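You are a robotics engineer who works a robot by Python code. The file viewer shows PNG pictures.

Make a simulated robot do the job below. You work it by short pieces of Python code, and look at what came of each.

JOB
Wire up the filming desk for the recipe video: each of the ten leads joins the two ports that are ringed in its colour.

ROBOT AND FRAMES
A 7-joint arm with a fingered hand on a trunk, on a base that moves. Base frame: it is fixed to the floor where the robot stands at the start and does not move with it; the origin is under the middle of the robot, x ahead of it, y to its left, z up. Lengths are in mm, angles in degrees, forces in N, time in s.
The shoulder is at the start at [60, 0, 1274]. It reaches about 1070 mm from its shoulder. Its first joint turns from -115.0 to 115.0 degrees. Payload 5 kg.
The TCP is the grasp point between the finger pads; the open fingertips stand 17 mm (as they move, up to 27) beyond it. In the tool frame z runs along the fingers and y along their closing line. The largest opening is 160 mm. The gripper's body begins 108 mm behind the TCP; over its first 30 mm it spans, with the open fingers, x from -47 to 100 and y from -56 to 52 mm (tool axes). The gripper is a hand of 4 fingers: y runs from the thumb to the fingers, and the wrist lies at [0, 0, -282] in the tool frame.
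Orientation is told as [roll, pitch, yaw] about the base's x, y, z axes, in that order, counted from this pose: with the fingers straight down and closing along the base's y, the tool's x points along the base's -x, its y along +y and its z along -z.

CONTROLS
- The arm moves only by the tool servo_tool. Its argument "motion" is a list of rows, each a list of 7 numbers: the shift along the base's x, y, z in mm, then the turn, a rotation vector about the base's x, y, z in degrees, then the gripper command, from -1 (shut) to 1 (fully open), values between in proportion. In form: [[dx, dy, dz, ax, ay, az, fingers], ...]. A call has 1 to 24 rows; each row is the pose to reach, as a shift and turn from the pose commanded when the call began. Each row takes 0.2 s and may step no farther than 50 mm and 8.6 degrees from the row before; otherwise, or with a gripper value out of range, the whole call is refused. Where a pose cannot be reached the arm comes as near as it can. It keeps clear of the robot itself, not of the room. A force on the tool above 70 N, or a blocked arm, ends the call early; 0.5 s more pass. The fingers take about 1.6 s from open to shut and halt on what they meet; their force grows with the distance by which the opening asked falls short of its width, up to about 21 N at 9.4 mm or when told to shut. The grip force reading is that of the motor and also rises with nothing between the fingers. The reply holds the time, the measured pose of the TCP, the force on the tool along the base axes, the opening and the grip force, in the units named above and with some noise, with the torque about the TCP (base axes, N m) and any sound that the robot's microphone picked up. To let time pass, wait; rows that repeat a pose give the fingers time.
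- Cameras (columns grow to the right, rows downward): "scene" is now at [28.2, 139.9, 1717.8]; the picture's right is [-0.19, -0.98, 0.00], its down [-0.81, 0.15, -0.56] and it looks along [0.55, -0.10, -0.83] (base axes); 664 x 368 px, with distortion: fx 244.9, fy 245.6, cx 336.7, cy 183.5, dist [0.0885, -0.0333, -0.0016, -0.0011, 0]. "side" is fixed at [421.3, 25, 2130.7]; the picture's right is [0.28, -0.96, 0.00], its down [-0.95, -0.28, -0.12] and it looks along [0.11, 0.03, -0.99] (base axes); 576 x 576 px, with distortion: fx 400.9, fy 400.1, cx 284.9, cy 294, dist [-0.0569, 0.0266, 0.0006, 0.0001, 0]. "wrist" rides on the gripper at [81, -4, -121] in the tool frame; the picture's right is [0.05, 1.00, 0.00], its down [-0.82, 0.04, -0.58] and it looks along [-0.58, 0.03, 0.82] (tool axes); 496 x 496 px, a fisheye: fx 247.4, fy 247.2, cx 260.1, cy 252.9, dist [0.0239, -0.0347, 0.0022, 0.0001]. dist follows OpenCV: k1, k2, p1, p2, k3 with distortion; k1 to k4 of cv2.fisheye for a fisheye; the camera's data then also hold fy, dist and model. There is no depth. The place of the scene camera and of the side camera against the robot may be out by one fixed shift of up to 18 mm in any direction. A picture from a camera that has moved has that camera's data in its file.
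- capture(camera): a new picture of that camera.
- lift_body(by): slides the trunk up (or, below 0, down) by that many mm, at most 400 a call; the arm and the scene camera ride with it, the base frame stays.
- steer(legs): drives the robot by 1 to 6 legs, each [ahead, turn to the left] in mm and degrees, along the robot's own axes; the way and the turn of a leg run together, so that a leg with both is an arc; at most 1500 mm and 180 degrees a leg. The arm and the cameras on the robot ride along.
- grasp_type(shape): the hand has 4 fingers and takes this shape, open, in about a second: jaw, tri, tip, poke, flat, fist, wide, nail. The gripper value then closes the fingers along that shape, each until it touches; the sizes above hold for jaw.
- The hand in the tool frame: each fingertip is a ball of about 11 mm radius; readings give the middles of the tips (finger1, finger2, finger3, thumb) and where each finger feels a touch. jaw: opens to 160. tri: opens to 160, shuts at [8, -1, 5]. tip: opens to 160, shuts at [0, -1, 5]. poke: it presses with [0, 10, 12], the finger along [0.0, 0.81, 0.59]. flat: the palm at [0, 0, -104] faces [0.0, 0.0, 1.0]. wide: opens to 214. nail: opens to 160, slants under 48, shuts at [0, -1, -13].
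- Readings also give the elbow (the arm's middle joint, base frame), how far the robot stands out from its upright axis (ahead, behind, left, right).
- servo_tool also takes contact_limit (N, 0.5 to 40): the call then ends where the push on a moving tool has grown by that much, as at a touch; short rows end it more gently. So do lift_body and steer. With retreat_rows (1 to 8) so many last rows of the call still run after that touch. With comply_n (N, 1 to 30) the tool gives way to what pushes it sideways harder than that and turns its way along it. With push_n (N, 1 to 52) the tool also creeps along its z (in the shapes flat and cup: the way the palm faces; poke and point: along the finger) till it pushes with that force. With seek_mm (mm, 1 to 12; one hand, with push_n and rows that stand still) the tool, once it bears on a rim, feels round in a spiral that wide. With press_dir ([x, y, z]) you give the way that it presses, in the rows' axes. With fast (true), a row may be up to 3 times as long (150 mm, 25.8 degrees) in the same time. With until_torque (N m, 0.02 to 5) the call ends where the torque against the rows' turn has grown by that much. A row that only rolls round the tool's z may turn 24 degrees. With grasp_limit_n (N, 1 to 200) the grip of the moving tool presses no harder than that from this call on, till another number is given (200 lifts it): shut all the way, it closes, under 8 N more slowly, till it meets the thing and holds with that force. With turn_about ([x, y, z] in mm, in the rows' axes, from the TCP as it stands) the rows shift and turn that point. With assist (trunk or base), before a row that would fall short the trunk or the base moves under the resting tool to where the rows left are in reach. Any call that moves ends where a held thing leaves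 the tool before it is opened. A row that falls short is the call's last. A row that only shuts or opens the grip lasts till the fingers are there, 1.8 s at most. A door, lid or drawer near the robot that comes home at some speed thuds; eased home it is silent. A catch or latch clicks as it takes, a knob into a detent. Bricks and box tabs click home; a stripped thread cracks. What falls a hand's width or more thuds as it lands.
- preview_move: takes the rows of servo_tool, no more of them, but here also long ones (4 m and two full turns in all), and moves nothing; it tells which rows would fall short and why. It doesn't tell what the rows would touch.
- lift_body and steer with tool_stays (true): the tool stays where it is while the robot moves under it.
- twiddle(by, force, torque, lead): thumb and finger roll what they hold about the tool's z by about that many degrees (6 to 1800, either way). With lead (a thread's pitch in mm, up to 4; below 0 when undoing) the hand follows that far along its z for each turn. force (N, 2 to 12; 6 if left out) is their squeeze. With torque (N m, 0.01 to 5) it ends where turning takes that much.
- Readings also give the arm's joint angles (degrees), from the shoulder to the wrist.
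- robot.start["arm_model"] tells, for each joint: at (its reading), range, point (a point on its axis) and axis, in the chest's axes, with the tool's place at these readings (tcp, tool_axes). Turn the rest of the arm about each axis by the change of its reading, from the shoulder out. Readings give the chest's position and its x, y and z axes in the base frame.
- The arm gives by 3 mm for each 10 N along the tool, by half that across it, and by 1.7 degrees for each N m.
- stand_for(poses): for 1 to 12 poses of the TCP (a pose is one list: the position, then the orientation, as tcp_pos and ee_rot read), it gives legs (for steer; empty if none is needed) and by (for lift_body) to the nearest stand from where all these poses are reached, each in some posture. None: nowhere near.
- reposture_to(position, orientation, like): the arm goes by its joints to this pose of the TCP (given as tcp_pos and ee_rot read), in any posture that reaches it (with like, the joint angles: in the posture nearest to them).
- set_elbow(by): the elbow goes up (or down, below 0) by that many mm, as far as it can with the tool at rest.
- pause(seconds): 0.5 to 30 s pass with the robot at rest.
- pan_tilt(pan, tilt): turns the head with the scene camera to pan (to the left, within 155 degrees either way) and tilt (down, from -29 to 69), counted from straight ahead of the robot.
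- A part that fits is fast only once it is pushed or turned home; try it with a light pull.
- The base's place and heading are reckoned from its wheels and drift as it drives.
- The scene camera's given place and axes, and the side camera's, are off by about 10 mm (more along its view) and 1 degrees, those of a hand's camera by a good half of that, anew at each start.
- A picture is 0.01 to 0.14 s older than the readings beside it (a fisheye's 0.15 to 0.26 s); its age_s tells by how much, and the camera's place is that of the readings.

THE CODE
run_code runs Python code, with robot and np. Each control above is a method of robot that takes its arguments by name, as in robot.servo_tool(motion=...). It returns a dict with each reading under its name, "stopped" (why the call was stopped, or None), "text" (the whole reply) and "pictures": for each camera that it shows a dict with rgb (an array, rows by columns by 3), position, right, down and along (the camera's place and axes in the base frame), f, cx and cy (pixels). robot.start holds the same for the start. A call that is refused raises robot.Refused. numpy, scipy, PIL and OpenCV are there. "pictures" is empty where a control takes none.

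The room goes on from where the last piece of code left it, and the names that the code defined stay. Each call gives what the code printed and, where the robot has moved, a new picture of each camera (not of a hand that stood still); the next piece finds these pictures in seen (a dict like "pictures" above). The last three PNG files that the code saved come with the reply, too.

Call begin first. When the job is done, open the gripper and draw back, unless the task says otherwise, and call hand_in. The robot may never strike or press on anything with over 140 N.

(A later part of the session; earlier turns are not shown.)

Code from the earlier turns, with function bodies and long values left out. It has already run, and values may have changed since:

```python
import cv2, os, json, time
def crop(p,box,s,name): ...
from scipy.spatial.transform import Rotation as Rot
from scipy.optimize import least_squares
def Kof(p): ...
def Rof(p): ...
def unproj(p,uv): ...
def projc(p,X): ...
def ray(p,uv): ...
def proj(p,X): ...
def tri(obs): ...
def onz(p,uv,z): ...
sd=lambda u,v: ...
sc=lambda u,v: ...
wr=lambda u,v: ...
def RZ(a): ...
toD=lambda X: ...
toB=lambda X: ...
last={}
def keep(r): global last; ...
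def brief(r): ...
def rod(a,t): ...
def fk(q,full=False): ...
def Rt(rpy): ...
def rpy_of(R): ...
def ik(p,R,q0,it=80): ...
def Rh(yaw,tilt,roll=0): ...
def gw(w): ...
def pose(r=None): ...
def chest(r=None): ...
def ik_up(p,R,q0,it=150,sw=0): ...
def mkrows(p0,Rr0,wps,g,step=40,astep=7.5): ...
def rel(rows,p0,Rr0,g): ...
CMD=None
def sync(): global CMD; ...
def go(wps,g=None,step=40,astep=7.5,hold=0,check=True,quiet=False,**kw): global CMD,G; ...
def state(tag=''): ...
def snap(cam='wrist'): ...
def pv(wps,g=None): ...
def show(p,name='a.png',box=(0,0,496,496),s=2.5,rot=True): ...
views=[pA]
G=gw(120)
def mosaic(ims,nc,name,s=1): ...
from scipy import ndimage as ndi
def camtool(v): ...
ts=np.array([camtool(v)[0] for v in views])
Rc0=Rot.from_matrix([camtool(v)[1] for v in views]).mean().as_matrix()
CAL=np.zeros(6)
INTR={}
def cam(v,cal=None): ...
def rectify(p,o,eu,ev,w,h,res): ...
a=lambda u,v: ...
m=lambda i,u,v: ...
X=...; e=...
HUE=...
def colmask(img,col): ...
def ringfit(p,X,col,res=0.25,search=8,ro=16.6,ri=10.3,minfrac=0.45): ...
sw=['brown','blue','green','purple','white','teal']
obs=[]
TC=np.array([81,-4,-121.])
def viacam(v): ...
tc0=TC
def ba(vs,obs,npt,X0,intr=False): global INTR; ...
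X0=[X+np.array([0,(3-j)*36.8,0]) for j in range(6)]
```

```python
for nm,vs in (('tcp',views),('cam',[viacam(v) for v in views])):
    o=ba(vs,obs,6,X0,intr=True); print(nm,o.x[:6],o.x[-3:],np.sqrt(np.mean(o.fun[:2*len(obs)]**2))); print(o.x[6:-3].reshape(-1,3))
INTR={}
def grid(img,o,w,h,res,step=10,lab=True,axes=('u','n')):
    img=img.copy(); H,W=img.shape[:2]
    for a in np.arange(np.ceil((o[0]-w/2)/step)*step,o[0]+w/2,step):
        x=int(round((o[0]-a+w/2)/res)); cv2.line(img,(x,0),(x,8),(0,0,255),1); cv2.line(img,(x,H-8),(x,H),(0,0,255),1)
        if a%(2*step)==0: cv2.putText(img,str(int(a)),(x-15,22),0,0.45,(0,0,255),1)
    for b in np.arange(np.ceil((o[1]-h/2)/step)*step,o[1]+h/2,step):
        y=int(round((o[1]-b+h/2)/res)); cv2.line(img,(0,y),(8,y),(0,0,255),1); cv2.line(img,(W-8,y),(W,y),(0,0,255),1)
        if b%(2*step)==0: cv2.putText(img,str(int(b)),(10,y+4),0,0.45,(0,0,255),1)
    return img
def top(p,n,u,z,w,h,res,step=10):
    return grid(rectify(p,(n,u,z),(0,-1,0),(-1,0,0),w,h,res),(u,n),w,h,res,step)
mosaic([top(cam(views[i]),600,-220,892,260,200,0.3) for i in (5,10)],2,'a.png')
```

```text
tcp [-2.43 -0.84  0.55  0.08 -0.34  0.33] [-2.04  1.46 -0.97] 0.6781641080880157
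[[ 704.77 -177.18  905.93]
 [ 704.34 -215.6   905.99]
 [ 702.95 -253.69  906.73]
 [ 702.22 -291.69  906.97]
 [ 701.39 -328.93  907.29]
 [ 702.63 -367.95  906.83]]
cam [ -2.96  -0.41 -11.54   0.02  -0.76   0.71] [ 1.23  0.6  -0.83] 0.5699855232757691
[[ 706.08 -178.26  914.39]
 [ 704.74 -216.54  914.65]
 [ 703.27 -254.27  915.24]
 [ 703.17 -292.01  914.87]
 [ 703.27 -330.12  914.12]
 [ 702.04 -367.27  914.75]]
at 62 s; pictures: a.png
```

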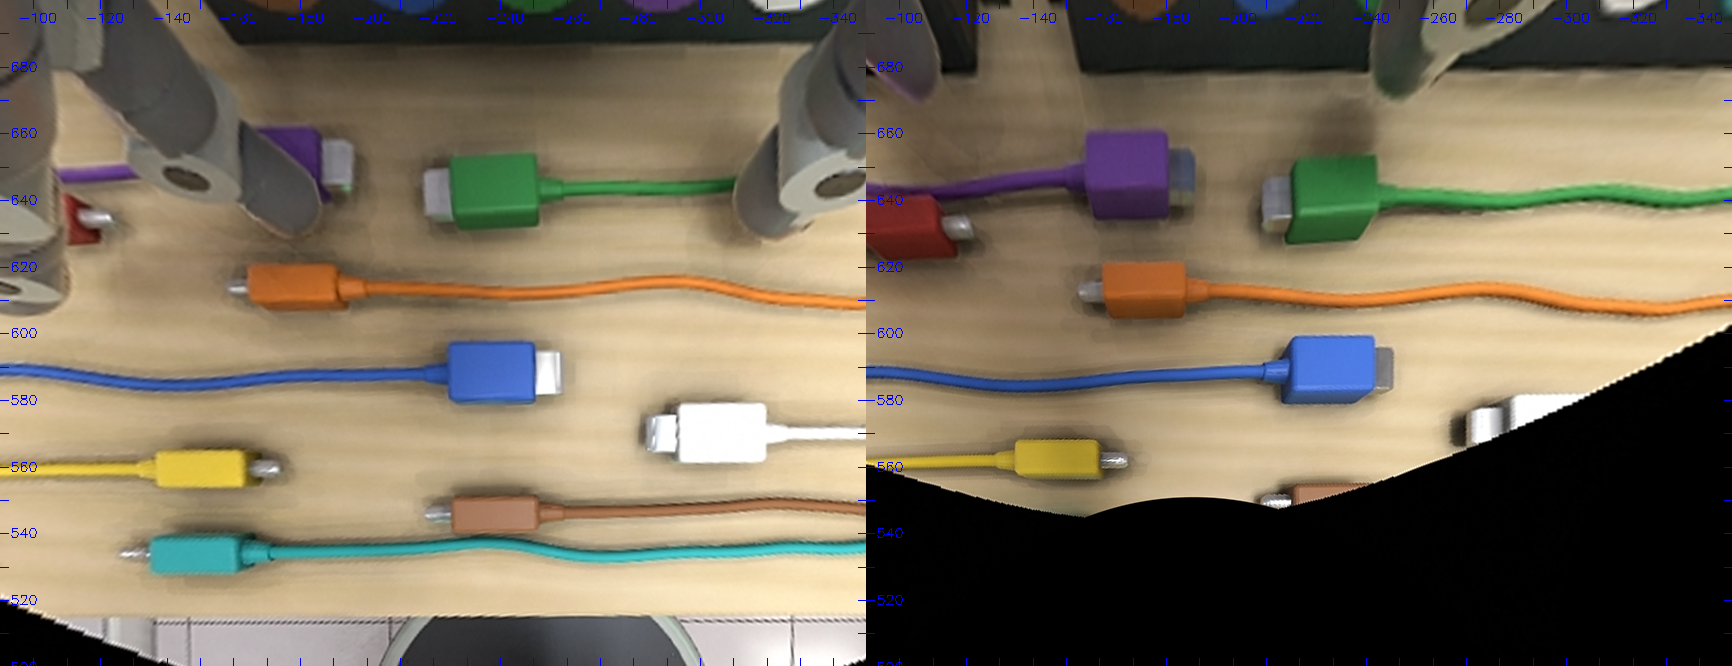

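```python
go([((620,-180,960),Rh(0,15))])
def toolplane(v,x,cy=0,cz=-30,w=220,h=130,res=0.25):
    c=cam(v); o=v['tcp']+v['R']@np.array([x,cy,cz])
    img=rectify(c,o,v['R']@np.array([0,-1,0]),v['R']@np.array([0,0,1]),w,h,res)
    return grid(img,(cy,-cz),w,h,res)
ims=[]
for shp,w in (('tip',16),('jaw',16),('tri',16),('nail',16)):
    keep(robot.grasp_type(shape=shp)); go([CMD],g=gw(w),hold=1,check=False); v=snap(); print(shp,last['grip_width'],last['fingertips'])
    ims.append(toolplane(v,0))
keep(robot.grasp_type(shape='tip')); go([CMD],g=gw(40),hold=1,check=False)
mosaic(ims,2,'a.png')
```

```text
tip 17.5 [[29.1, 125.3, -15.3], [0.4, 19.0, 6.0], [-30.5, 123.5, -13.7], [-0.3, -21.3, 3.6]]
jaw 16.3 [[30.4, 18.1, 6.0], [0.3, 17.7, 6.1], [-30.3, 17.9, 6.4], [-0.2, -21.0, 4.5]]
tri 15.6 [[30.0, 18.7, 6.4], [-0.3, 18.0, 5.4], [-30.0, 125.0, -14.9], [-0.3, -21.0, 4.1]]
nail 16.7 [[29.8, 125.0, -15.2], [-0.6, 17.6, -12.4], [-30.3, 125.3, -14.6], [0.3, -21.0, -13.3]]
at 86 s; pictures: scene, wrist, side, a.png
```

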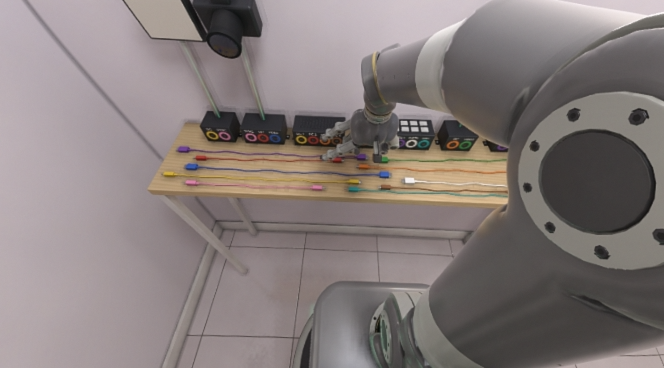

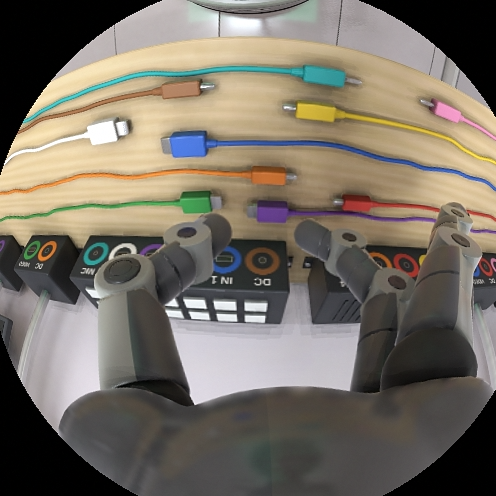

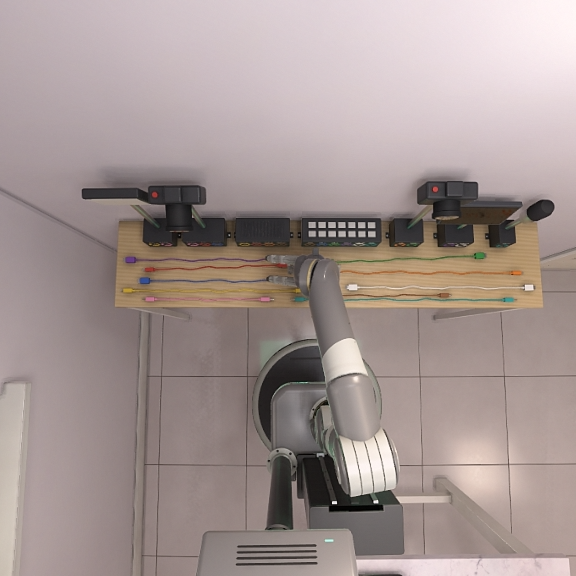

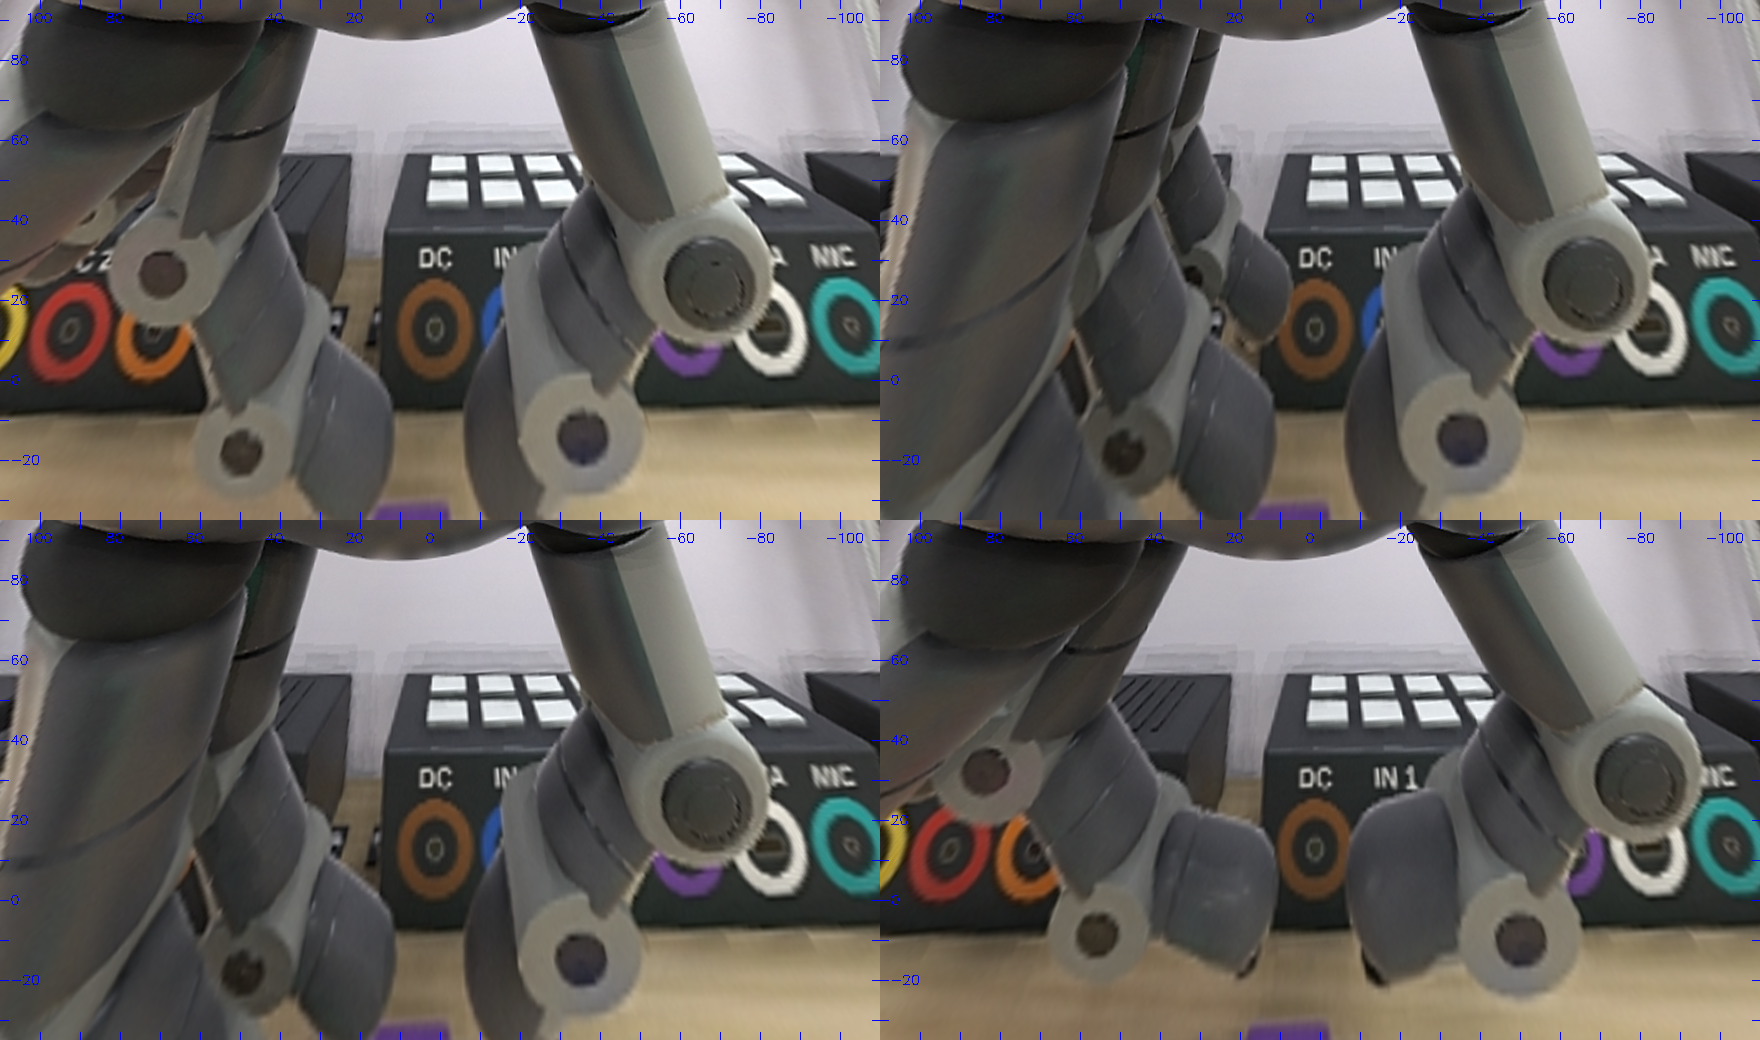

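```python
ZT=882.; NF=703.
ENV={'table':([512,-935,ZT-25],[810,460,ZT]),'wall':([815,-1200,0],[900,700,2500]),'wallL':([-500,590,0],[900,700,2500]),
 'A':([NF,235,ZT],[800,345,ZT+68]),'B':([NF,85,ZT],[800,222,ZT+68]),'C':([NF,-120,ZT],[800,60,ZT+68]),'D':([NF,-395,ZT],[800,-150,ZT+74]),
 'E':([NF,-535,ZT],[800,-425,ZT+68]),'F':([NF,-685,ZT],[800,-575,ZT+68]),'G':([NF,-815,ZT],[800,-735,ZT+68]),
 'poleA':([735,270,ZT],[770,305,1200]),'poleB':([735,135,ZT],[770,170,1200]),'poleE':([735,-497,ZT],[770,-462,1200]),'poleG':([730,-795,ZT],[775,-750,1200]),
 'cam1':([660,80,1150],[790,225,1290]),'cam2':([660,-550,1150],[790,-405,1290]),'light':([715,200,1130],[790,380,1300]),'mon':([725,-735,990],[790,-520,1150]),'mic':([700,-810,1080],[790,-735,1220])}
def seg(a,b,r,n=4): return [(*(np.array(a)+(np.array(b)-np.array(a))*k/n),r) for k in range(n+1)]
def hand_spheres(w):
    h=max(w,0)/2; S={}
    S['f2']=seg((0,h+10,6),(0,h+29,-17),11)+seg((0,h+29,-17),(0,h*.6+50,-50),13)+seg((0,h*.6+50,-50),(0,36,-108),14)
    S['th']=seg((0,-h-12,4),(0,-h-24,-20),12)+seg((0,-h-24,-20),(0,-h*.6-52,-50),15)+seg((0,-h*.6-52,-50),(0,-35,-108),17)
    for nm,x in (('f1',30),('f3',-30)):
        S[nm]=seg((x,124,-14),(x,112,-36),11)+seg((x,112,-36),(x,85,-70),13)+seg((x,85,-70),(x,36,-108),14)
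    S['palm']=[(x,y,z,25) for x in(-25,0,25) for y in(-32,0,32) for z in(-128,-150)]
    S['cam']=[(82,-4,-124,22),(65,-4,-140,15)]
    S['wrist']=seg((0,0,-170),(0,0,-230),45,2)+seg((0,0,-240),(0,0,-290),62,2)
    return {k:np.array(v,float) for k,v in S.items()}
EXTRA={}
def clear(p,R,w,skip=()):
    best=(1e9,None,None)
    for k,s in hand_spheres(w).items():
        X=p+s[:,:3]@R.T
        for e,(lo,hi) in {**ENV,**EXTRA}.items():
            if (k,e) in skip or e in skip: continue
            q=np.maximum(np.array(lo)-X,X-np.array(hi)); d=(np.linalg.norm(np.maximum(q,0),axis=1)+np.minimum(q.max(1),0)-s[:,3]).min()
            if d<best[0]: best=(round(float(d),1),k,e)
    return best
_go=go
def go(wps,g=None,margin=4,skip=(),**kw):
    w1=((G if g is None else g)+1)*80; w0=last['grip_width']
    if margin is not None:
        for p,R in mkrows(CMD[0],CMD[1],wps,0,10,3):
            for w in {round(w0),round(w1)}:
                c=clear(p,R,w,skip)
                if c[0]<margin: raise RuntimeError(f'clearance {c} at {p.round(0)} {rpy_of(R).round(0)}')
    return _go(wps,g=g,**kw)
print(clear(np.array([644.6,-214.6,914]),Rt([-0.8,-27,-14.7]),119))
G=gw(130)
plan=[((640,-200,945),Rh(0,40)),((650,-260,930),Rh(0,45)),((620,-260,940),Rh(0,20,25)),((610,-260,985),Rh(0,10,-25)),((600,-230,930),Rh(0,-12)),
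      ((570,-230,930),Rh(-40,10)),((540,-230,930),Rh(-80,10)),((540,-240,940),Rh(-90,30)),((550,-200,930),Rh(-60,-10)),((600,-240,930),Rh(0,5)),((610,-240,930),Rh(35,5))]
for ps,R in plan:
    try:
        go([(ps,R)]); views.append(snap()); state()
    except RuntimeError as e: print(e)
mosaic([v['rgb'][::-1,::-1] for v in views[11:]],4,'a.png',0.8)
```

```text
(-4.6, 'f3', 'C')
 p [ 641.3 -200.3  944.7] rpy [  0.1 -40.1  -0.2] F [-0.1  0.5  0.3] w 130.7 f 0.0 q [ 12  -9  19 144 -31   6 -55]
STOP None ['out of reach, approached as far as the arm can: row 2 (row 2: joint 4 at its end (1 is at the shoulder); short by 10.0 mm and 1.0 degrees)']
 p [ 648.5 -250.2  931.6] rpy [  0.2 -43.7  -0.4] F [0.1 0.  0.1] w 130.7 f 0.1 q [ 21  -6  18 146 -31  -6 -56]
 p [ 621.7 -260.1  941.2] rpy [ 24.8 -20.4  -0.2] F [0.  0.4 0.1] w 130.7 f 0.0 q [  69    5   49  128 -127  -53   53]
would fall short: row 7 (row 7: joint 2, 5 at its end (1 is at the shoulder); short by 6.0 mm and 8.0 degrees; another posture of the arm reaches the last pose; with assist the robot looks for a place from which the rows are in reach)
 p [ 601.5 -230.5  932.1] rpy [-0.1 11.7  0.3] F [-0.2 -0.4 -0.1] w 130.7 f 0.0 q [  24   16   29  109 -164  -81  122]
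 p [ 571.7 -229.7  931.1] rpy [ -0.2 -10.2 -40.1] F [ 0.1 -0.1 -0. ] w 130.7 f 0.0 q [-103   13 -102  129 -158  -54  141]
 p [ 541.  -230.6  931.1] rpy [ -0.1 -10.3 -80. ] F [-0.3 -0.3 -0.2] w 130.7 f 0.0 q [ -91   41 -103  129 -125  -73  160]
 p [ 542.6 -239.9  940.6] rpy [ -0.1 -30.5 -89.9] F [-0.2 -0.3  0.2] w 130.7 f 0.1 q [ -91   66 -104  126 -119  -82  173]
 p [ 551.3 -199.4  932. ] rpy [  0.1   9.7 -59.9] F [ 0.1 -0.2 -0.2] w 130.7 f 0.0 q [ -76   35  -94  123 -111  -89  138]
 p [ 601.6 -240.6  931.2] rpy [-0.2 -5.3 -0.1] F [-0.2 -0.4 -0.2] w 130.7 f 0.1 q [ -77   31  -93  123 -122  -69   74]
 p [ 612.6 -239.1  931.9] rpy [-0.  -5.1 35.1] F [ 0.2 -0.5 -0.3] w 130.7 f 0.1 q [ -70   24  -84  120 -128  -68   43]
at 111 s; pictures: scene, wrist, side, a.png
```

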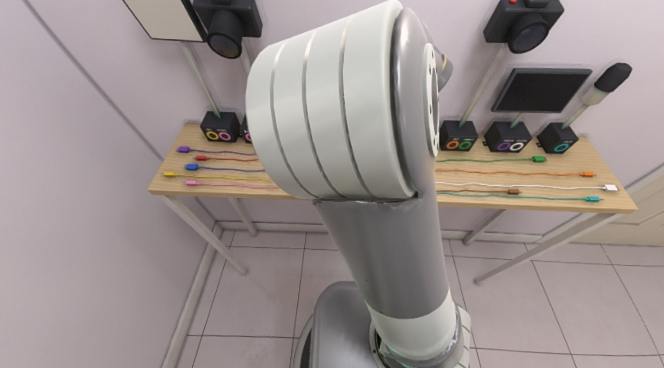

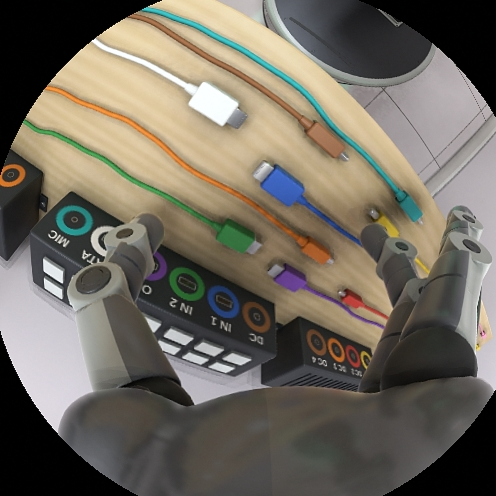

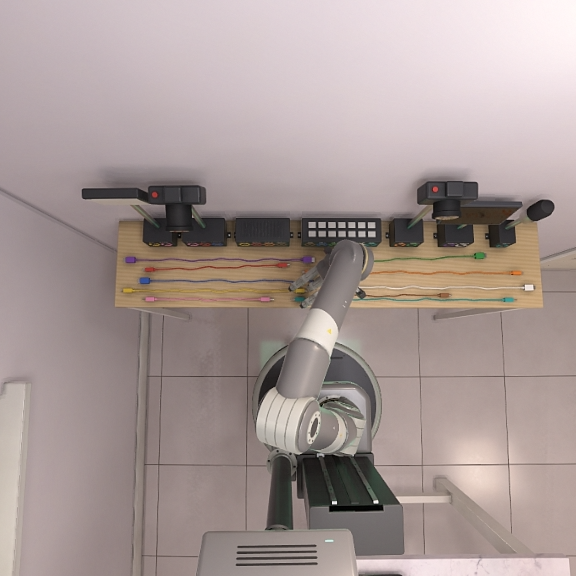

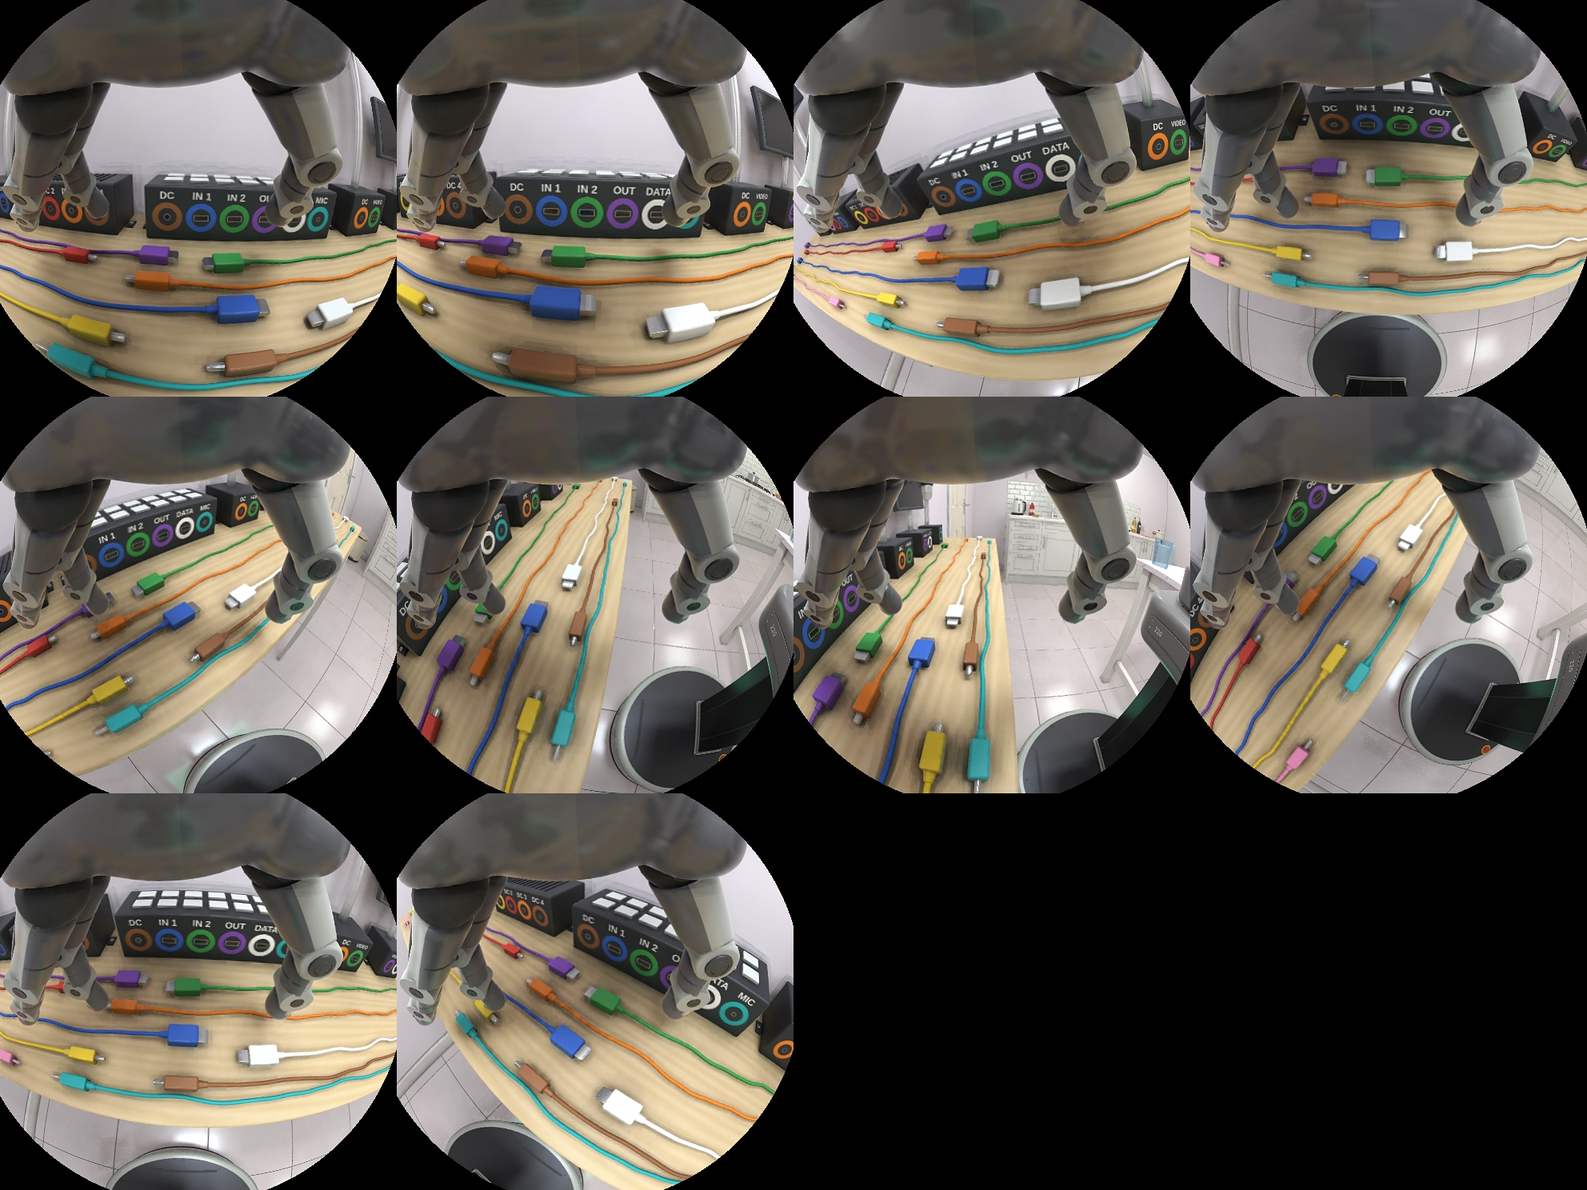

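```python
from scipy.spatial import ConvexHull
SG=np.array([[a,b,c] for a in(-1,1) for b in(-1,1) for c in(-1,1)],float)
RAD=1.5
def contour(C,c,R,dims,n=5):
    "contour generator: rows of (unit coords s, normal nn) in the plug frame"
    h=np.array(dims)/2-RAD; e=R.T@(C-c); P=SG*h-e; w=-e/np.linalg.norm(e)
    a=np.cross(w,[0.31,0.72,0.62]);a/=np.linalg.norm(a);b=np.cross(w,a)
    Q=np.c_[P@a,P@b]/(P@w)[:,None]; hv=ConvexHull(Q).vertices; S=[];N=[];T=[]
    for i,j in zip(hv,np.roll(hv,-1)):
        nn=np.cross(P[i],P[j]);nn/=np.linalg.norm(nn)
        if nn@(P[i]+e)<0: nn=-nn
        L=np.linalg.norm(P[j]-P[i]); m=max(2,int(L/1.2))
        for t in (np.arange(m)+.5)/m: S.append(SG[i]+(SG[j]-SG[i])*t);N.append(nn)
    return np.array(S),np.array(N)
def cpts(S,N,c,R,dims): return c+(S*(np.array(dims)/2-RAD)+RAD*N)@R.T
def edges(p,c,R,dims,col,rng=4,occ=None):
    S,N=contour(p['position'],c,R,dims); X=cpts(S,N,c,R,dims); uv=proj(p,X); nv=proj(p,X+0.5*N@R.T)-uv; nv/=np.linalg.norm(nv,axis=1)[:,None]
    if '_m' not in p: p['_m']={}
    if col not in p['_m']: p['_m'][col]=colmask(p['rgb'],col).astype(np.float32) if col not in('yellow','orange','brown') else warm(p['rgb'],col).astype(np.float32)
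    M=p['_m'][col]; F=p['rgb'].astype(np.float32); s=np.arange(-rng-3,rng+3.01,0.25); out=[]
    for k in range(len(uv)):
        Pp=uv[k]+nv[k]*s[:,None]
        if Pp.min()<1 or Pp.max()>494: continue
        m=ndi.map_coordinates(M,[Pp[:,1],Pp[:,0]],order=1)>0.5
        idx=[i for i in np.where(m[:-1]&~m[1:])[0] if 10<=i<len(s)-11 and m[i-8:i+1].all() and not m[i+1:i+11].any()]
        if not idx: continue
        i=min(idx,key=lambda i:abs(s[i])); pr=np.stack([ndi.map_coordinates(F[...,ch],[Pp[:,1],Pp[:,0]],order=1) for ch in range(3)],1)
        ci,co=pr[i-8],pr[i+9]
        if co.max()<12: continue
        if occ is not None and occ(Pp[i+9],co): continue
        d=ci-co
        if np.linalg.norm(d)<25: continue
        t=(pr-co)@d/(d@d); j=[j for j in range(i-7,i+8) if t[j]>=.5>t[j+1]]
        if not j: continue
        j=j[0]; out.append((k,s[j]+0.25*(t[j]-.5)/(t[j]-t[j+1])))
    if not out: return None
    k=np.array([o[0] for o in out]); d=np.array([o[1] for o in out])
    return dict(S=S[k],N=N[k],uv=uv[k]+nv[k]*d[:,None],nv=nv[k],frac=len(k)/len(uv))
def warm(img,col):
    h=cv2.cvtColor(img,cv2.COLOR_RGB2HSV).astype(int); H,S,V=h[...,0],h[...,1],h[...,2]
    if col=='yellow': return (H>=21)&(H<=34)&(S>150)&(V>55)
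    if col=='orange': return (H>=6)&(H<=18)&(S>165)&(V>70)
    return (H>=4)&(H<=14)&(S>105)&(V>45)
def eres(p,E,c,R,dims): return ((proj(p,cpts(E['S'],E['N'],c,R,dims))-E['uv'])*E['nv']).sum(1)
def coarse(p,c,R,dims,col,rng=14):
    "shift c across the view so that the outline covers the colour best"
    M=(colmask(p['rgb'],col) if col not in('yellow','orange','brown') else warm(p['rgb'],col)).astype(np.float32)
    uv=proj(p,c+(SG*np.array(dims)/2)@R.T)
    if uv.min()<3 or uv.max()>492: return None
    T=np.zeros((496,496),np.float32); cv2.fillConvexPoly(T,cv2.convexHull(np.round(uv).astype(np.int32)),1)
    A=T.sum(); D=cv2.dilate(T,np.ones((5,5))); T=T-0.5*(D-T); ys,xs=np.nonzero(D); x0,x1,y0,y1=xs.min(),xs.max()+1,ys.min(),ys.max()+1
    Mp=np.pad(M,rng); Sx=cv2.matchTemplate(Mp[y0:y1+2*rng,x0:x1+2*rng],T[y0:y1,x0:x1],cv2.TM_CCORR)/A
    _,mx,_,loc=cv2.minMaxLoc(Sx); u=proj(p,c)[0]+np.array(loc)-rng
    return p['position']+ray(p,u)[0]*np.linalg.norm(c-p['position']),mx
PL={'green':([642,-238],90,[27,19,11]),'blue':([588,-237],-90,[27,19,11]),'purple':([648,-172],-90,[27,19,11]),'orange':([613,-178],90,[27,11,11]),'yellow':([559,-150],-90,[27,11,11]),'teal':([533,-148],90,[27,11,11]),'brown':([546,-239],90,[27,11,11])}
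CAL=np.array([-3,-0.8,-6,-0.13,-0.76,0.6]); vc=[viacam(v) for v in views]
def plugobs(vs,PLx):
    O=[]
    for i,v in enumerate(vs):
        p=cam(v)
        for col,(c,yaw,dims) in PLx.items():
            R=RZ(yaw); o=coarse(p,c,R,dims,col)
            if o is None or o[1]<0.6: continue
            E=edges(p,o[0],R,dims,col)
            if E and E['frac']>0.6: O.append((i,col,E))
    return O
PLx={k:(np.array([*v[0],888.]),v[1],v[2]) for k,v in PL.items()}
O=plugobs(vc,PLx); print(len(O))
RX=[np.array([703.5,-178.3-37.9*j,911]) for j in range(6)]
def ringobs(vs,RX):
    ob=[]
    for i,v in enumerate(vs):
        for j,c in enumerate(sw):
            p=cam(v); uv=proj(p,RX[j])[0]
            if np.hypot(*(uv-[260,253]))>215: continue
            f=ringfit(p,RX[j],c,minfrac=0.7,ro=17,ri=10.6)
            if f: ob.append((i,j,f['uv']))
    return ob
obs=ringobs(vc,RX); print(len(obs))
def bigba(vs,O,obs,PLx,RX,free=False,intr=False):
    cols=list(PLx); nv=len(vs)
    def unpack(z):
        pl={c:(z[6+7*k:9+7*k],z[9+7*k],z[10+7*k:13+7*k]) for k,c in enumerate(cols)}; b=6+7*len(cols)
        return pl,z[b:b+18].reshape(6,3),z[b+18:b+22],z[b+22:].reshape(-1,6)
    def res(z):
        global INTR
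        pl,rx,it,dv=unpack(z); INTR=dict(f=247.4*(1+it[0]/100),fy=247.2*(1+it[0]/100),cx=260.1+it[1],cy=252.9+it[2],dist=np.array([0.0239+it[3]/100,-0.0347,0.0022,0.0001]))
        cs=[]
        for i,v in enumerate(vs):
            w=dict(v)
            if free: w['tcp']=v['tcp']+dv[i,:3]; w['R']=Rot.from_rotvec(np.radians(dv[i,3:])).as_matrix()@v['R']
            cs.append(cam(w,z[:6]))
        r1=[eres(cs[i],E,pl[c][0],RZ(pl[c][1]),pl[c][2])*0.35 for i,c,E in O]
        r2=[(proj(cs[i],rx[j])[0]-uv)*1.5 for i,j,uv in obs]
        return np.r_[np.concatenate(r1),np.concatenate(r2),z[:3]/30,z[3:6]/3,it/(4 if intr else 0.001),(dv/np.array([2.5,2.5,2.5,.5,.5,.5])).ravel()]
    z0=np.r_[CAL,np.concatenate([np.r_[PLx[c][0],PLx[c][1],PLx[c][2]] for c in cols]),np.ravel(RX),np.zeros(4),np.zeros(6*nv if free else 0)]
    o=least_squares(res,z0,loss='soft_l1',f_scale=0.5,max_nfev=12); n1=sum(len(E['S']) for _,_,E in O)
    print('cal',o.x[:6],'rms plug',np.sqrt(np.mean(o.fun[:n1]**2))/0.35,'ring',np.sqrt(np.mean(o.fun[n1:n1+2*len(obs)]**2))/1.5)
    return (o.x[:6],*unpack(o.x))
t0=time.time()
for nm,vs in (('tcp',views),('cam',vc)):
    out=bigba(vs,O,obs,PLx,RX); INTR={}; print(nm,time.time()-t0); print(out[2])
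    for c,x in out[1].items(): print(c,x[0],round(x[1],1),x[2])
```

```text
112
80
cal [-1.47 -1.2  -6.45  0.48 -0.61 -0.  ] rms plug 2.44552759448605 ring 1.8077035531883825
tcp 6.9619059562683105
[[ 703.2  -178.17  910.5 ]
 [ 703.13 -216.02  910.34]
 [ 703.11 -253.85  910.28]
 [ 703.2  -291.8   910.32]
 [ 703.27 -329.78  910.54]
 [ 703.3  -367.87  910.73]]
green [ 645.16 -240.18  889.15] 90.1 [26.47 18.6  10.64]
blue [ 590.47 -238.65  887.33] -90.0 [26.89 18.37 10.69]
purple [ 649.95 -171.87  889.53] -90.0 [26.73 18.9  10.88]
orange [ 616.72 -178.16  888.39] 90.0 [27.12 11.06 11.14]
yellow [ 560.96 -148.3   888.42] -90.0 [26.59 10.38 10.68]
teal [ 533.53 -147.28  887.98] 89.9 [27.17 10.9  11.03]
brown [ 546.07 -240.03  887.96] 90.0 [26.84 10.76 10.72]
cal [-1.27 -1.42 -6.46 -0.43 -0.49  0.54] rms plug 1.8060068700845944 ring 1.545417100607205
cam 17.830546617507935
[[ 702.68 -177.96  909.65]
 [ 702.58 -215.79  909.35]
 [ 702.66 -253.67  909.34]
 [ 702.85 -291.49  909.32]
 [ 702.93 -329.7   909.74]
 [ 703.   -367.9   910.25]]
green [ 649.   -240.7   889.49] 90.3 [26.49 18.4  10.53]
blue [ 592.3  -238.31  887.25] -90.0 [26.65 18.52 10.63]
purple [ 653.53 -171.55  891.97] -89.9 [26.2  18.66 10.54]
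orange [ 619.79 -177.2   887.82] 90.0 [27.47 11.21 11.33]
yellow [ 563.05 -146.38  888.09] -90.0 [26.42 10.18 10.09]
teal [ 535.42 -145.42  887.16] 89.8 [27.39 10.97 10.93]
brown [ 547.43 -239.98  888.34] 90.0 [26.99 10.62 10.15]
at 111 s; pictures: none, as the robot has not moved
```

```python
outs={}
for nm,vs in (('tcp',views),('cam',vc)):
    out=bigba(vs,O,obs,PLx,RX,free=True,intr=True); INTR={}; outs[nm]=out; print(nm,out[3]); print(out[2])
    for c,x in out[1].items(): print(c,x[0],round(x[1],1),x[2])
    for i,d in enumerate(out[4]): print(i,d,np.round(views[i]['q']).astype(int) if nm=='cam' else '')
```

```text
cal [-1.82 -1.62 -6.73  0.28 -0.49  0.02] rms plug 1.1519538577126782 ring 0.3918511402169318
tcp [-0.26 -0.12 -0.38 -0.06]
[[ 701.92 -177.29  909.21]
 [ 702.08 -215.46  909.74]
 [ 702.11 -253.37  910.  ]
 [ 702.38 -291.49  909.85]
 [ 702.47 -329.75  910.02]
 [ 702.79 -367.93  910.43]]
green [ 647.93 -240.45  888.65] 90.9 [26.66 18.43 10.6 ]
blue [ 590.47 -238.85  888.3 ] -90.0 [26.69 18.32 10.85]
purple [ 654.25 -171.7   890.74] -90.0 [26.06 18.07  9.91]
orange [ 618.32 -177.3   887.2 ] 90.1 [27.43 11.27 11.52]
yellow [ 560.72 -147.41  888.36] -89.7 [26.95 10.58  9.69]
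teal [ 533.   -146.11  888.13] 89.8 [27.22 11.05 10.91]
brown [ 545.77 -240.62  890.31] 90.2 [26.86 10.82  9.41]
0 [ 1.05 -0.4   0.79  0.05 -0.22 -0.08] 
1 [-0.45 -0.39  0.21  0.49  0.03  0.4 ] 
2 [-1.15  0.25 -0.64  0.05 -0.16  0.24] 
3 [-0.06 -0.32  0.23  0.29 -0.11  0.25] 
4 [-0.81  0.4  -0.93 -0.51 -0.1   0.04] 
5 [-0.67  0.47 -0.95 -0.17 -0.37 -0.17] 
6 [-0.5   0.43 -0.59 -0.11  0.22 -0.08] 
7 [-0.67  1.11  0.97  0.18  0.15  0.11] 
8 [-0.29  1.35  0.08  0.16  0.16  0.13] 
9 [-0.32 -0.44  0.78 -0.26 -0.12  0.  ] 
10 [-1.87 -1.59  0.83  0.29  0.18  0.5 ] 
11 [-1.08  0.54  0.49  0.27 -0.03  0.49] 
12 [ 0.58  0.65  0.59  0.36 -0.07  0.26] 
13 [-0.52 -0.21  0.78  0.26  0.19  0.02] 
14 [-1.17  0.66 -1.2  -0.39  0.47 -0.11] 
15 [-0.14 -1.24 -0.29 -0.18  0.01  0.05] 
16 [-0.46 -1.6   0.28 -0.78 -0.09  0.15] 
17 [-2.02 -1.86  1.27 -0.28  0.27  0.34] 
18 [-0.87 -1.3  -0.48 -0.58  0.53  0.03] 
19 [-1.05  0.69 -0.29 -0.15  0.09  0.07] 
20 [-1.21  0.23 -0.9  -0.63  0.71  0.  ] 
cal [-1.93 -1.35 -6.68  0.12 -0.45  0.2 ] rms plug 1.1602792936079458 ring 0.7482538928342737
cam [-0.22 -0.04 -0.34  0.11]
[[ 701.89 -177.07  909.52]
 [ 701.94 -215.31  909.26]
 [ 701.98 -253.26  909.32]
 [ 702.51 -291.49  910.02]
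 [ 702.84 -329.89  910.5 ]
 [ 702.7  -368.16  910.44]]
green [ 647.69 -240.37  888.98] 90.8 [26.66 18.44 10.64]
blue [ 590.31 -238.66  888.36] -89.9 [26.67 18.32 10.8 ]
purple [ 654.2  -171.69  891.56] -90.0 [26.09 17.87  9.57]
orange [ 618.23 -177.17  887.43] 90.1 [27.49 11.22 11.56]
yellow [ 560.88 -147.19  888.21] -89.8 [26.91 10.5   9.84]
teal [ 533.25 -145.87  887.81] 89.8 [27.18 11.02 10.87]
brown [ 545.75 -240.45  890.06] 90.2 [26.88 10.75  9.5 ]
0 [ 0.77  0.    0.62 -0.07 -0.12  0.05] [  -3    0  -13  134   10   20 -117]
1 [-0.35 -0.26  0.49  0.34 -0.14  0.61] [  -3    2  -12  133   13   18 -119]
2 [-0.94  1.   -0.41 -0.03 -0.42  0.21] [-13   2 -10 133 -11  17 -84]
3 [-1.29 -0.91 -0.35  0.54  0.14  0.36] [-20   1 -10 133 -36  28 -47]
4 [-1.06 -0.62 -0.3  -0.48  0.14 -0.04] [-11   6 -11 120 -17  52 -81]
5 [-0.33  0.45 -0.71 -0.08 -0.22 -0.23] [  -6   13   -9  113  -14   63 -110]
6 [-1.43  0.78 -0.09  0.04  0.09  0.08] [   1    4   -7  124    0   47 -142]
7 [-0.39 -0.29 -0.12 -0.03  0.15  0.09] [   4    1   -7  132   30   29 -158]
8 [-0.89  0.46 -0.47 -0.11  0.42  0.11] [   4    0   -8  128   21   39 -138]
9 [-0.11  1.02  0.24  0.43 -0.08 -0.02] [ -2  -1   4 128 -38  38 -70]
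10 [-1.41  0.01  0.11  0.22  0.17  0.39] [ -4   3   6 133 -25  19 -66]
11 [-0.11  0.7   0.74  0.17 -0.05  0.42] [ 12  -9  19 144 -31   6 -55]
12 [ 0.13  0.61  1.08  0.19 -0.39  0.11] [ 21  -6  18 146 -31  -6 -56]
13 [ 0.26 -0.08  1.01  0.35  0.1  -0.08] [  69    5   49  128 -127  -53   53]
14 [-1.56 -0.14 -1.23 -0.66  0.83 -0.14] [  24   16   29  109 -164  -81  122]
15 [-0.19 -1.65 -0.52 -0.06  0.2  -0.03] [-103   13 -102  129 -158  -54  141]
16 [-0.88 -1.62  0.42 -0.59 -0.22  0.29] [ -91   41 -103  129 -125  -73  160]
17 [-1.24 -2.22  1.1  -0.51  0.09  0.23] [ -91   66 -104  126 -119  -82  173]
18 [-0.16 -1.54 -0.44 -0.6   0.2  -0.18] [ -76   35  -94  123 -111  -89  138]
19 [-1.45 -0.45 -0.03 -0.25  0.19 -0.07] [ -77   31  -93  123 -122  -69   74]
20 [-1.06  1.1  -0.65 -0.37  0.62  0.05] [ -70   24  -84  120 -128  -68   43]
at 111 s; pictures: none, as the robot has not moved
```

```python
out=outs['tcp']; CAL=out[0]
def adj(v,d):
    w=dict(v); w['tcp']=v['tcp']+d[:3]; w['R']=Rot.from_rotvec(np.radians(d[3:])).as_matrix()@v['R']; return w
va=[adj(v,d) for v,d in zip(views,out[4])]
def overlay(p,c,R,dims,E=None,half=40,s=4,extra=None):
    u=np.round(proj(p,c)[0]).astype(int); x0,y0=u-half
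    im=cv2.resize(np.pad(p['rgb'],((100,100),(100,100),(0,0)))[y0+100:y0+100+2*half,x0+100:x0+100+2*half],None,fx=s,fy=s,interpolation=cv2.INTER_CUBIC)
    f=lambda uv:tuple(np.round((uv-[x0,y0]+.5)*s-.5).astype(int).tolist())
    S,N=contour(p['position'],c,R,dims)
    for uv in proj(p,cpts(S,N,c,R,dims)): cv2.circle(im,f(uv),1,(255,255,255),-1)
    if E:
        for uv in E['uv']: cv2.circle(im,f(uv),1,(255,0,0),-1)
    if extra is not None:
        for uv in proj(p,extra): cv2.circle(im,f(uv),1,(0,255,255),-1)
    return np.ascontiguousarray(im[::-1,::-1])
rr=[]
for i,c,E in O:
    x=out[1][c]; e=eres(cam(va[i]),E,x[0],RZ(x[1]),x[2]); rr.append((np.sqrt(np.mean(e**2)),i,c,E))
for c in PL: print(c,[(i,round(e,1)) for e,i,cc,E in rr if cc==c])
rr.sort(key=lambda t:-t[0])
mosaic([overlay(cam(va[i]),out[1][c][0],RZ(out[1][c][1]),out[1][c][2],E) for e,i,c,E in rr[:10]],5,'a.png')
```

```text
green [(0, np.float64(0.9)), (2, np.float64(1.3)), (3, np.float64(1.8)), (4, np.float64(0.7)), (5, np.float64(0.4)), (6, np.float64(0.9)), (8, np.float64(0.8)), (9, np.float64(1.1)), (11, np.float64(1.2)), (12, np.float64(1.2)), (13, np.float64(1.3)), (14, np.float64(0.6)), (15, np.float64(1.6)), (17, np.float64(2.8)), (18, np.float64(1.2)), (19, np.float64(0.5)), (20, np.float64(1.2))]
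blue [(0, np.float64(1.8)), (1, np.float64(1.7)), (2, np.float64(0.4)), (3, np.float64(0.6)), (4, np.float64(0.5)), (5, np.float64(0.9)), (6, np.float64(1.2)), (7, np.float64(1.4)), (8, np.float64(0.8)), (9, np.float64(0.8)), (10, np.float64(1.3)), (11, np.float64(0.8)), (12, np.float64(1.0)), (13, np.float64(1.7)), (14, np.float64(0.8)), (15, np.float64(0.7)), (16, np.float64(0.9)), (17, np.float64(1.6)), (18, np.float64(1.0)), (19, np.float64(0.9)), (20, np.float64(0.7))]
purple [(0, np.float64(1.9)), (3, np.float64(1.1)), (8, np.float64(1.8)), (10, np.float64(1.5)), (11, np.float64(1.4)), (12, np.float64(1.7)), (14, np.float64(1.9)), (19, np.float64(1.5)), (20, np.float64(1.8))]
orange [(0, np.float64(1.4)), (1, np.float64(1.3)), (2, np.float64(0.8)), (3, np.float64(0.5)), (4, np.float64(0.5)), (5, np.float64(0.5)), (7, np.float64(1.0)), (8, np.float64(0.9)), (9, np.float64(1.1)), (10, np.float64(0.3)), (11, np.float64(0.4)), (12, np.float64(1.2)), (13, np.float64(1.0)), (14, np.float64(0.8)), (15, np.float64(0.6)), (16, np.float64(0.8)), (17, np.float64(1.5)), (18, np.float64(1.2)), (19, np.float64(0.7)), (20, np.float64(1.5))]
yellow [(2, np.float64(1.4)), (3, np.float64(1.3)), (4, np.float64(0.9)), (5, np.float64(0.9)), (6, np.float64(1.3)), (7, np.float64(1.0)), (8, np.float64(1.2)), (9, np.float64(1.2)), (10, np.float64(1.2)), (11, np.float64(2.0)), (13, np.float64(1.0)), (14, np.float64(1.2)), (15, np.float64(1.3)), (16, np.float64(0.8)), (17, np.float64(0.7)), (18, np.float64(0.6)), (19, np.float64(1.1))]
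teal [(4, np.float64(0.7)), (5, np.float64(1.0)), (6, np.float64(1.1)), (8, np.float64(0.9)), (11, np.float64(1.2)), (13, np.float64(0.8)), (14, np.float64(0.5)), (15, np.float64(0.5)), (16, np.float64(0.4)), (17, np.float64(0.8)), (18, np.float64(0.5)), (19, np.float64(0.6)), (20, np.float64(1.0))]
brown [(0, np.float64(1.0)), (3, np.float64(1.9)), (5, np.float64(0.7)), (6, np.float64(0.9)), (7, np.float64(1.2)), (8, np.float64(0.8)), (11, np.float64(2.9)), (13, np.float64(1.1)), (14, np.float64(1.0)), (15, np.float64(1.8)), (16, np.float64(1.1)), (17, np.float64(1.4)), (18, np.float64(0.9)), (19, np.float64(1.0)), (20, np.float64(0.9))]
at 111 s; pictures: a.png
```

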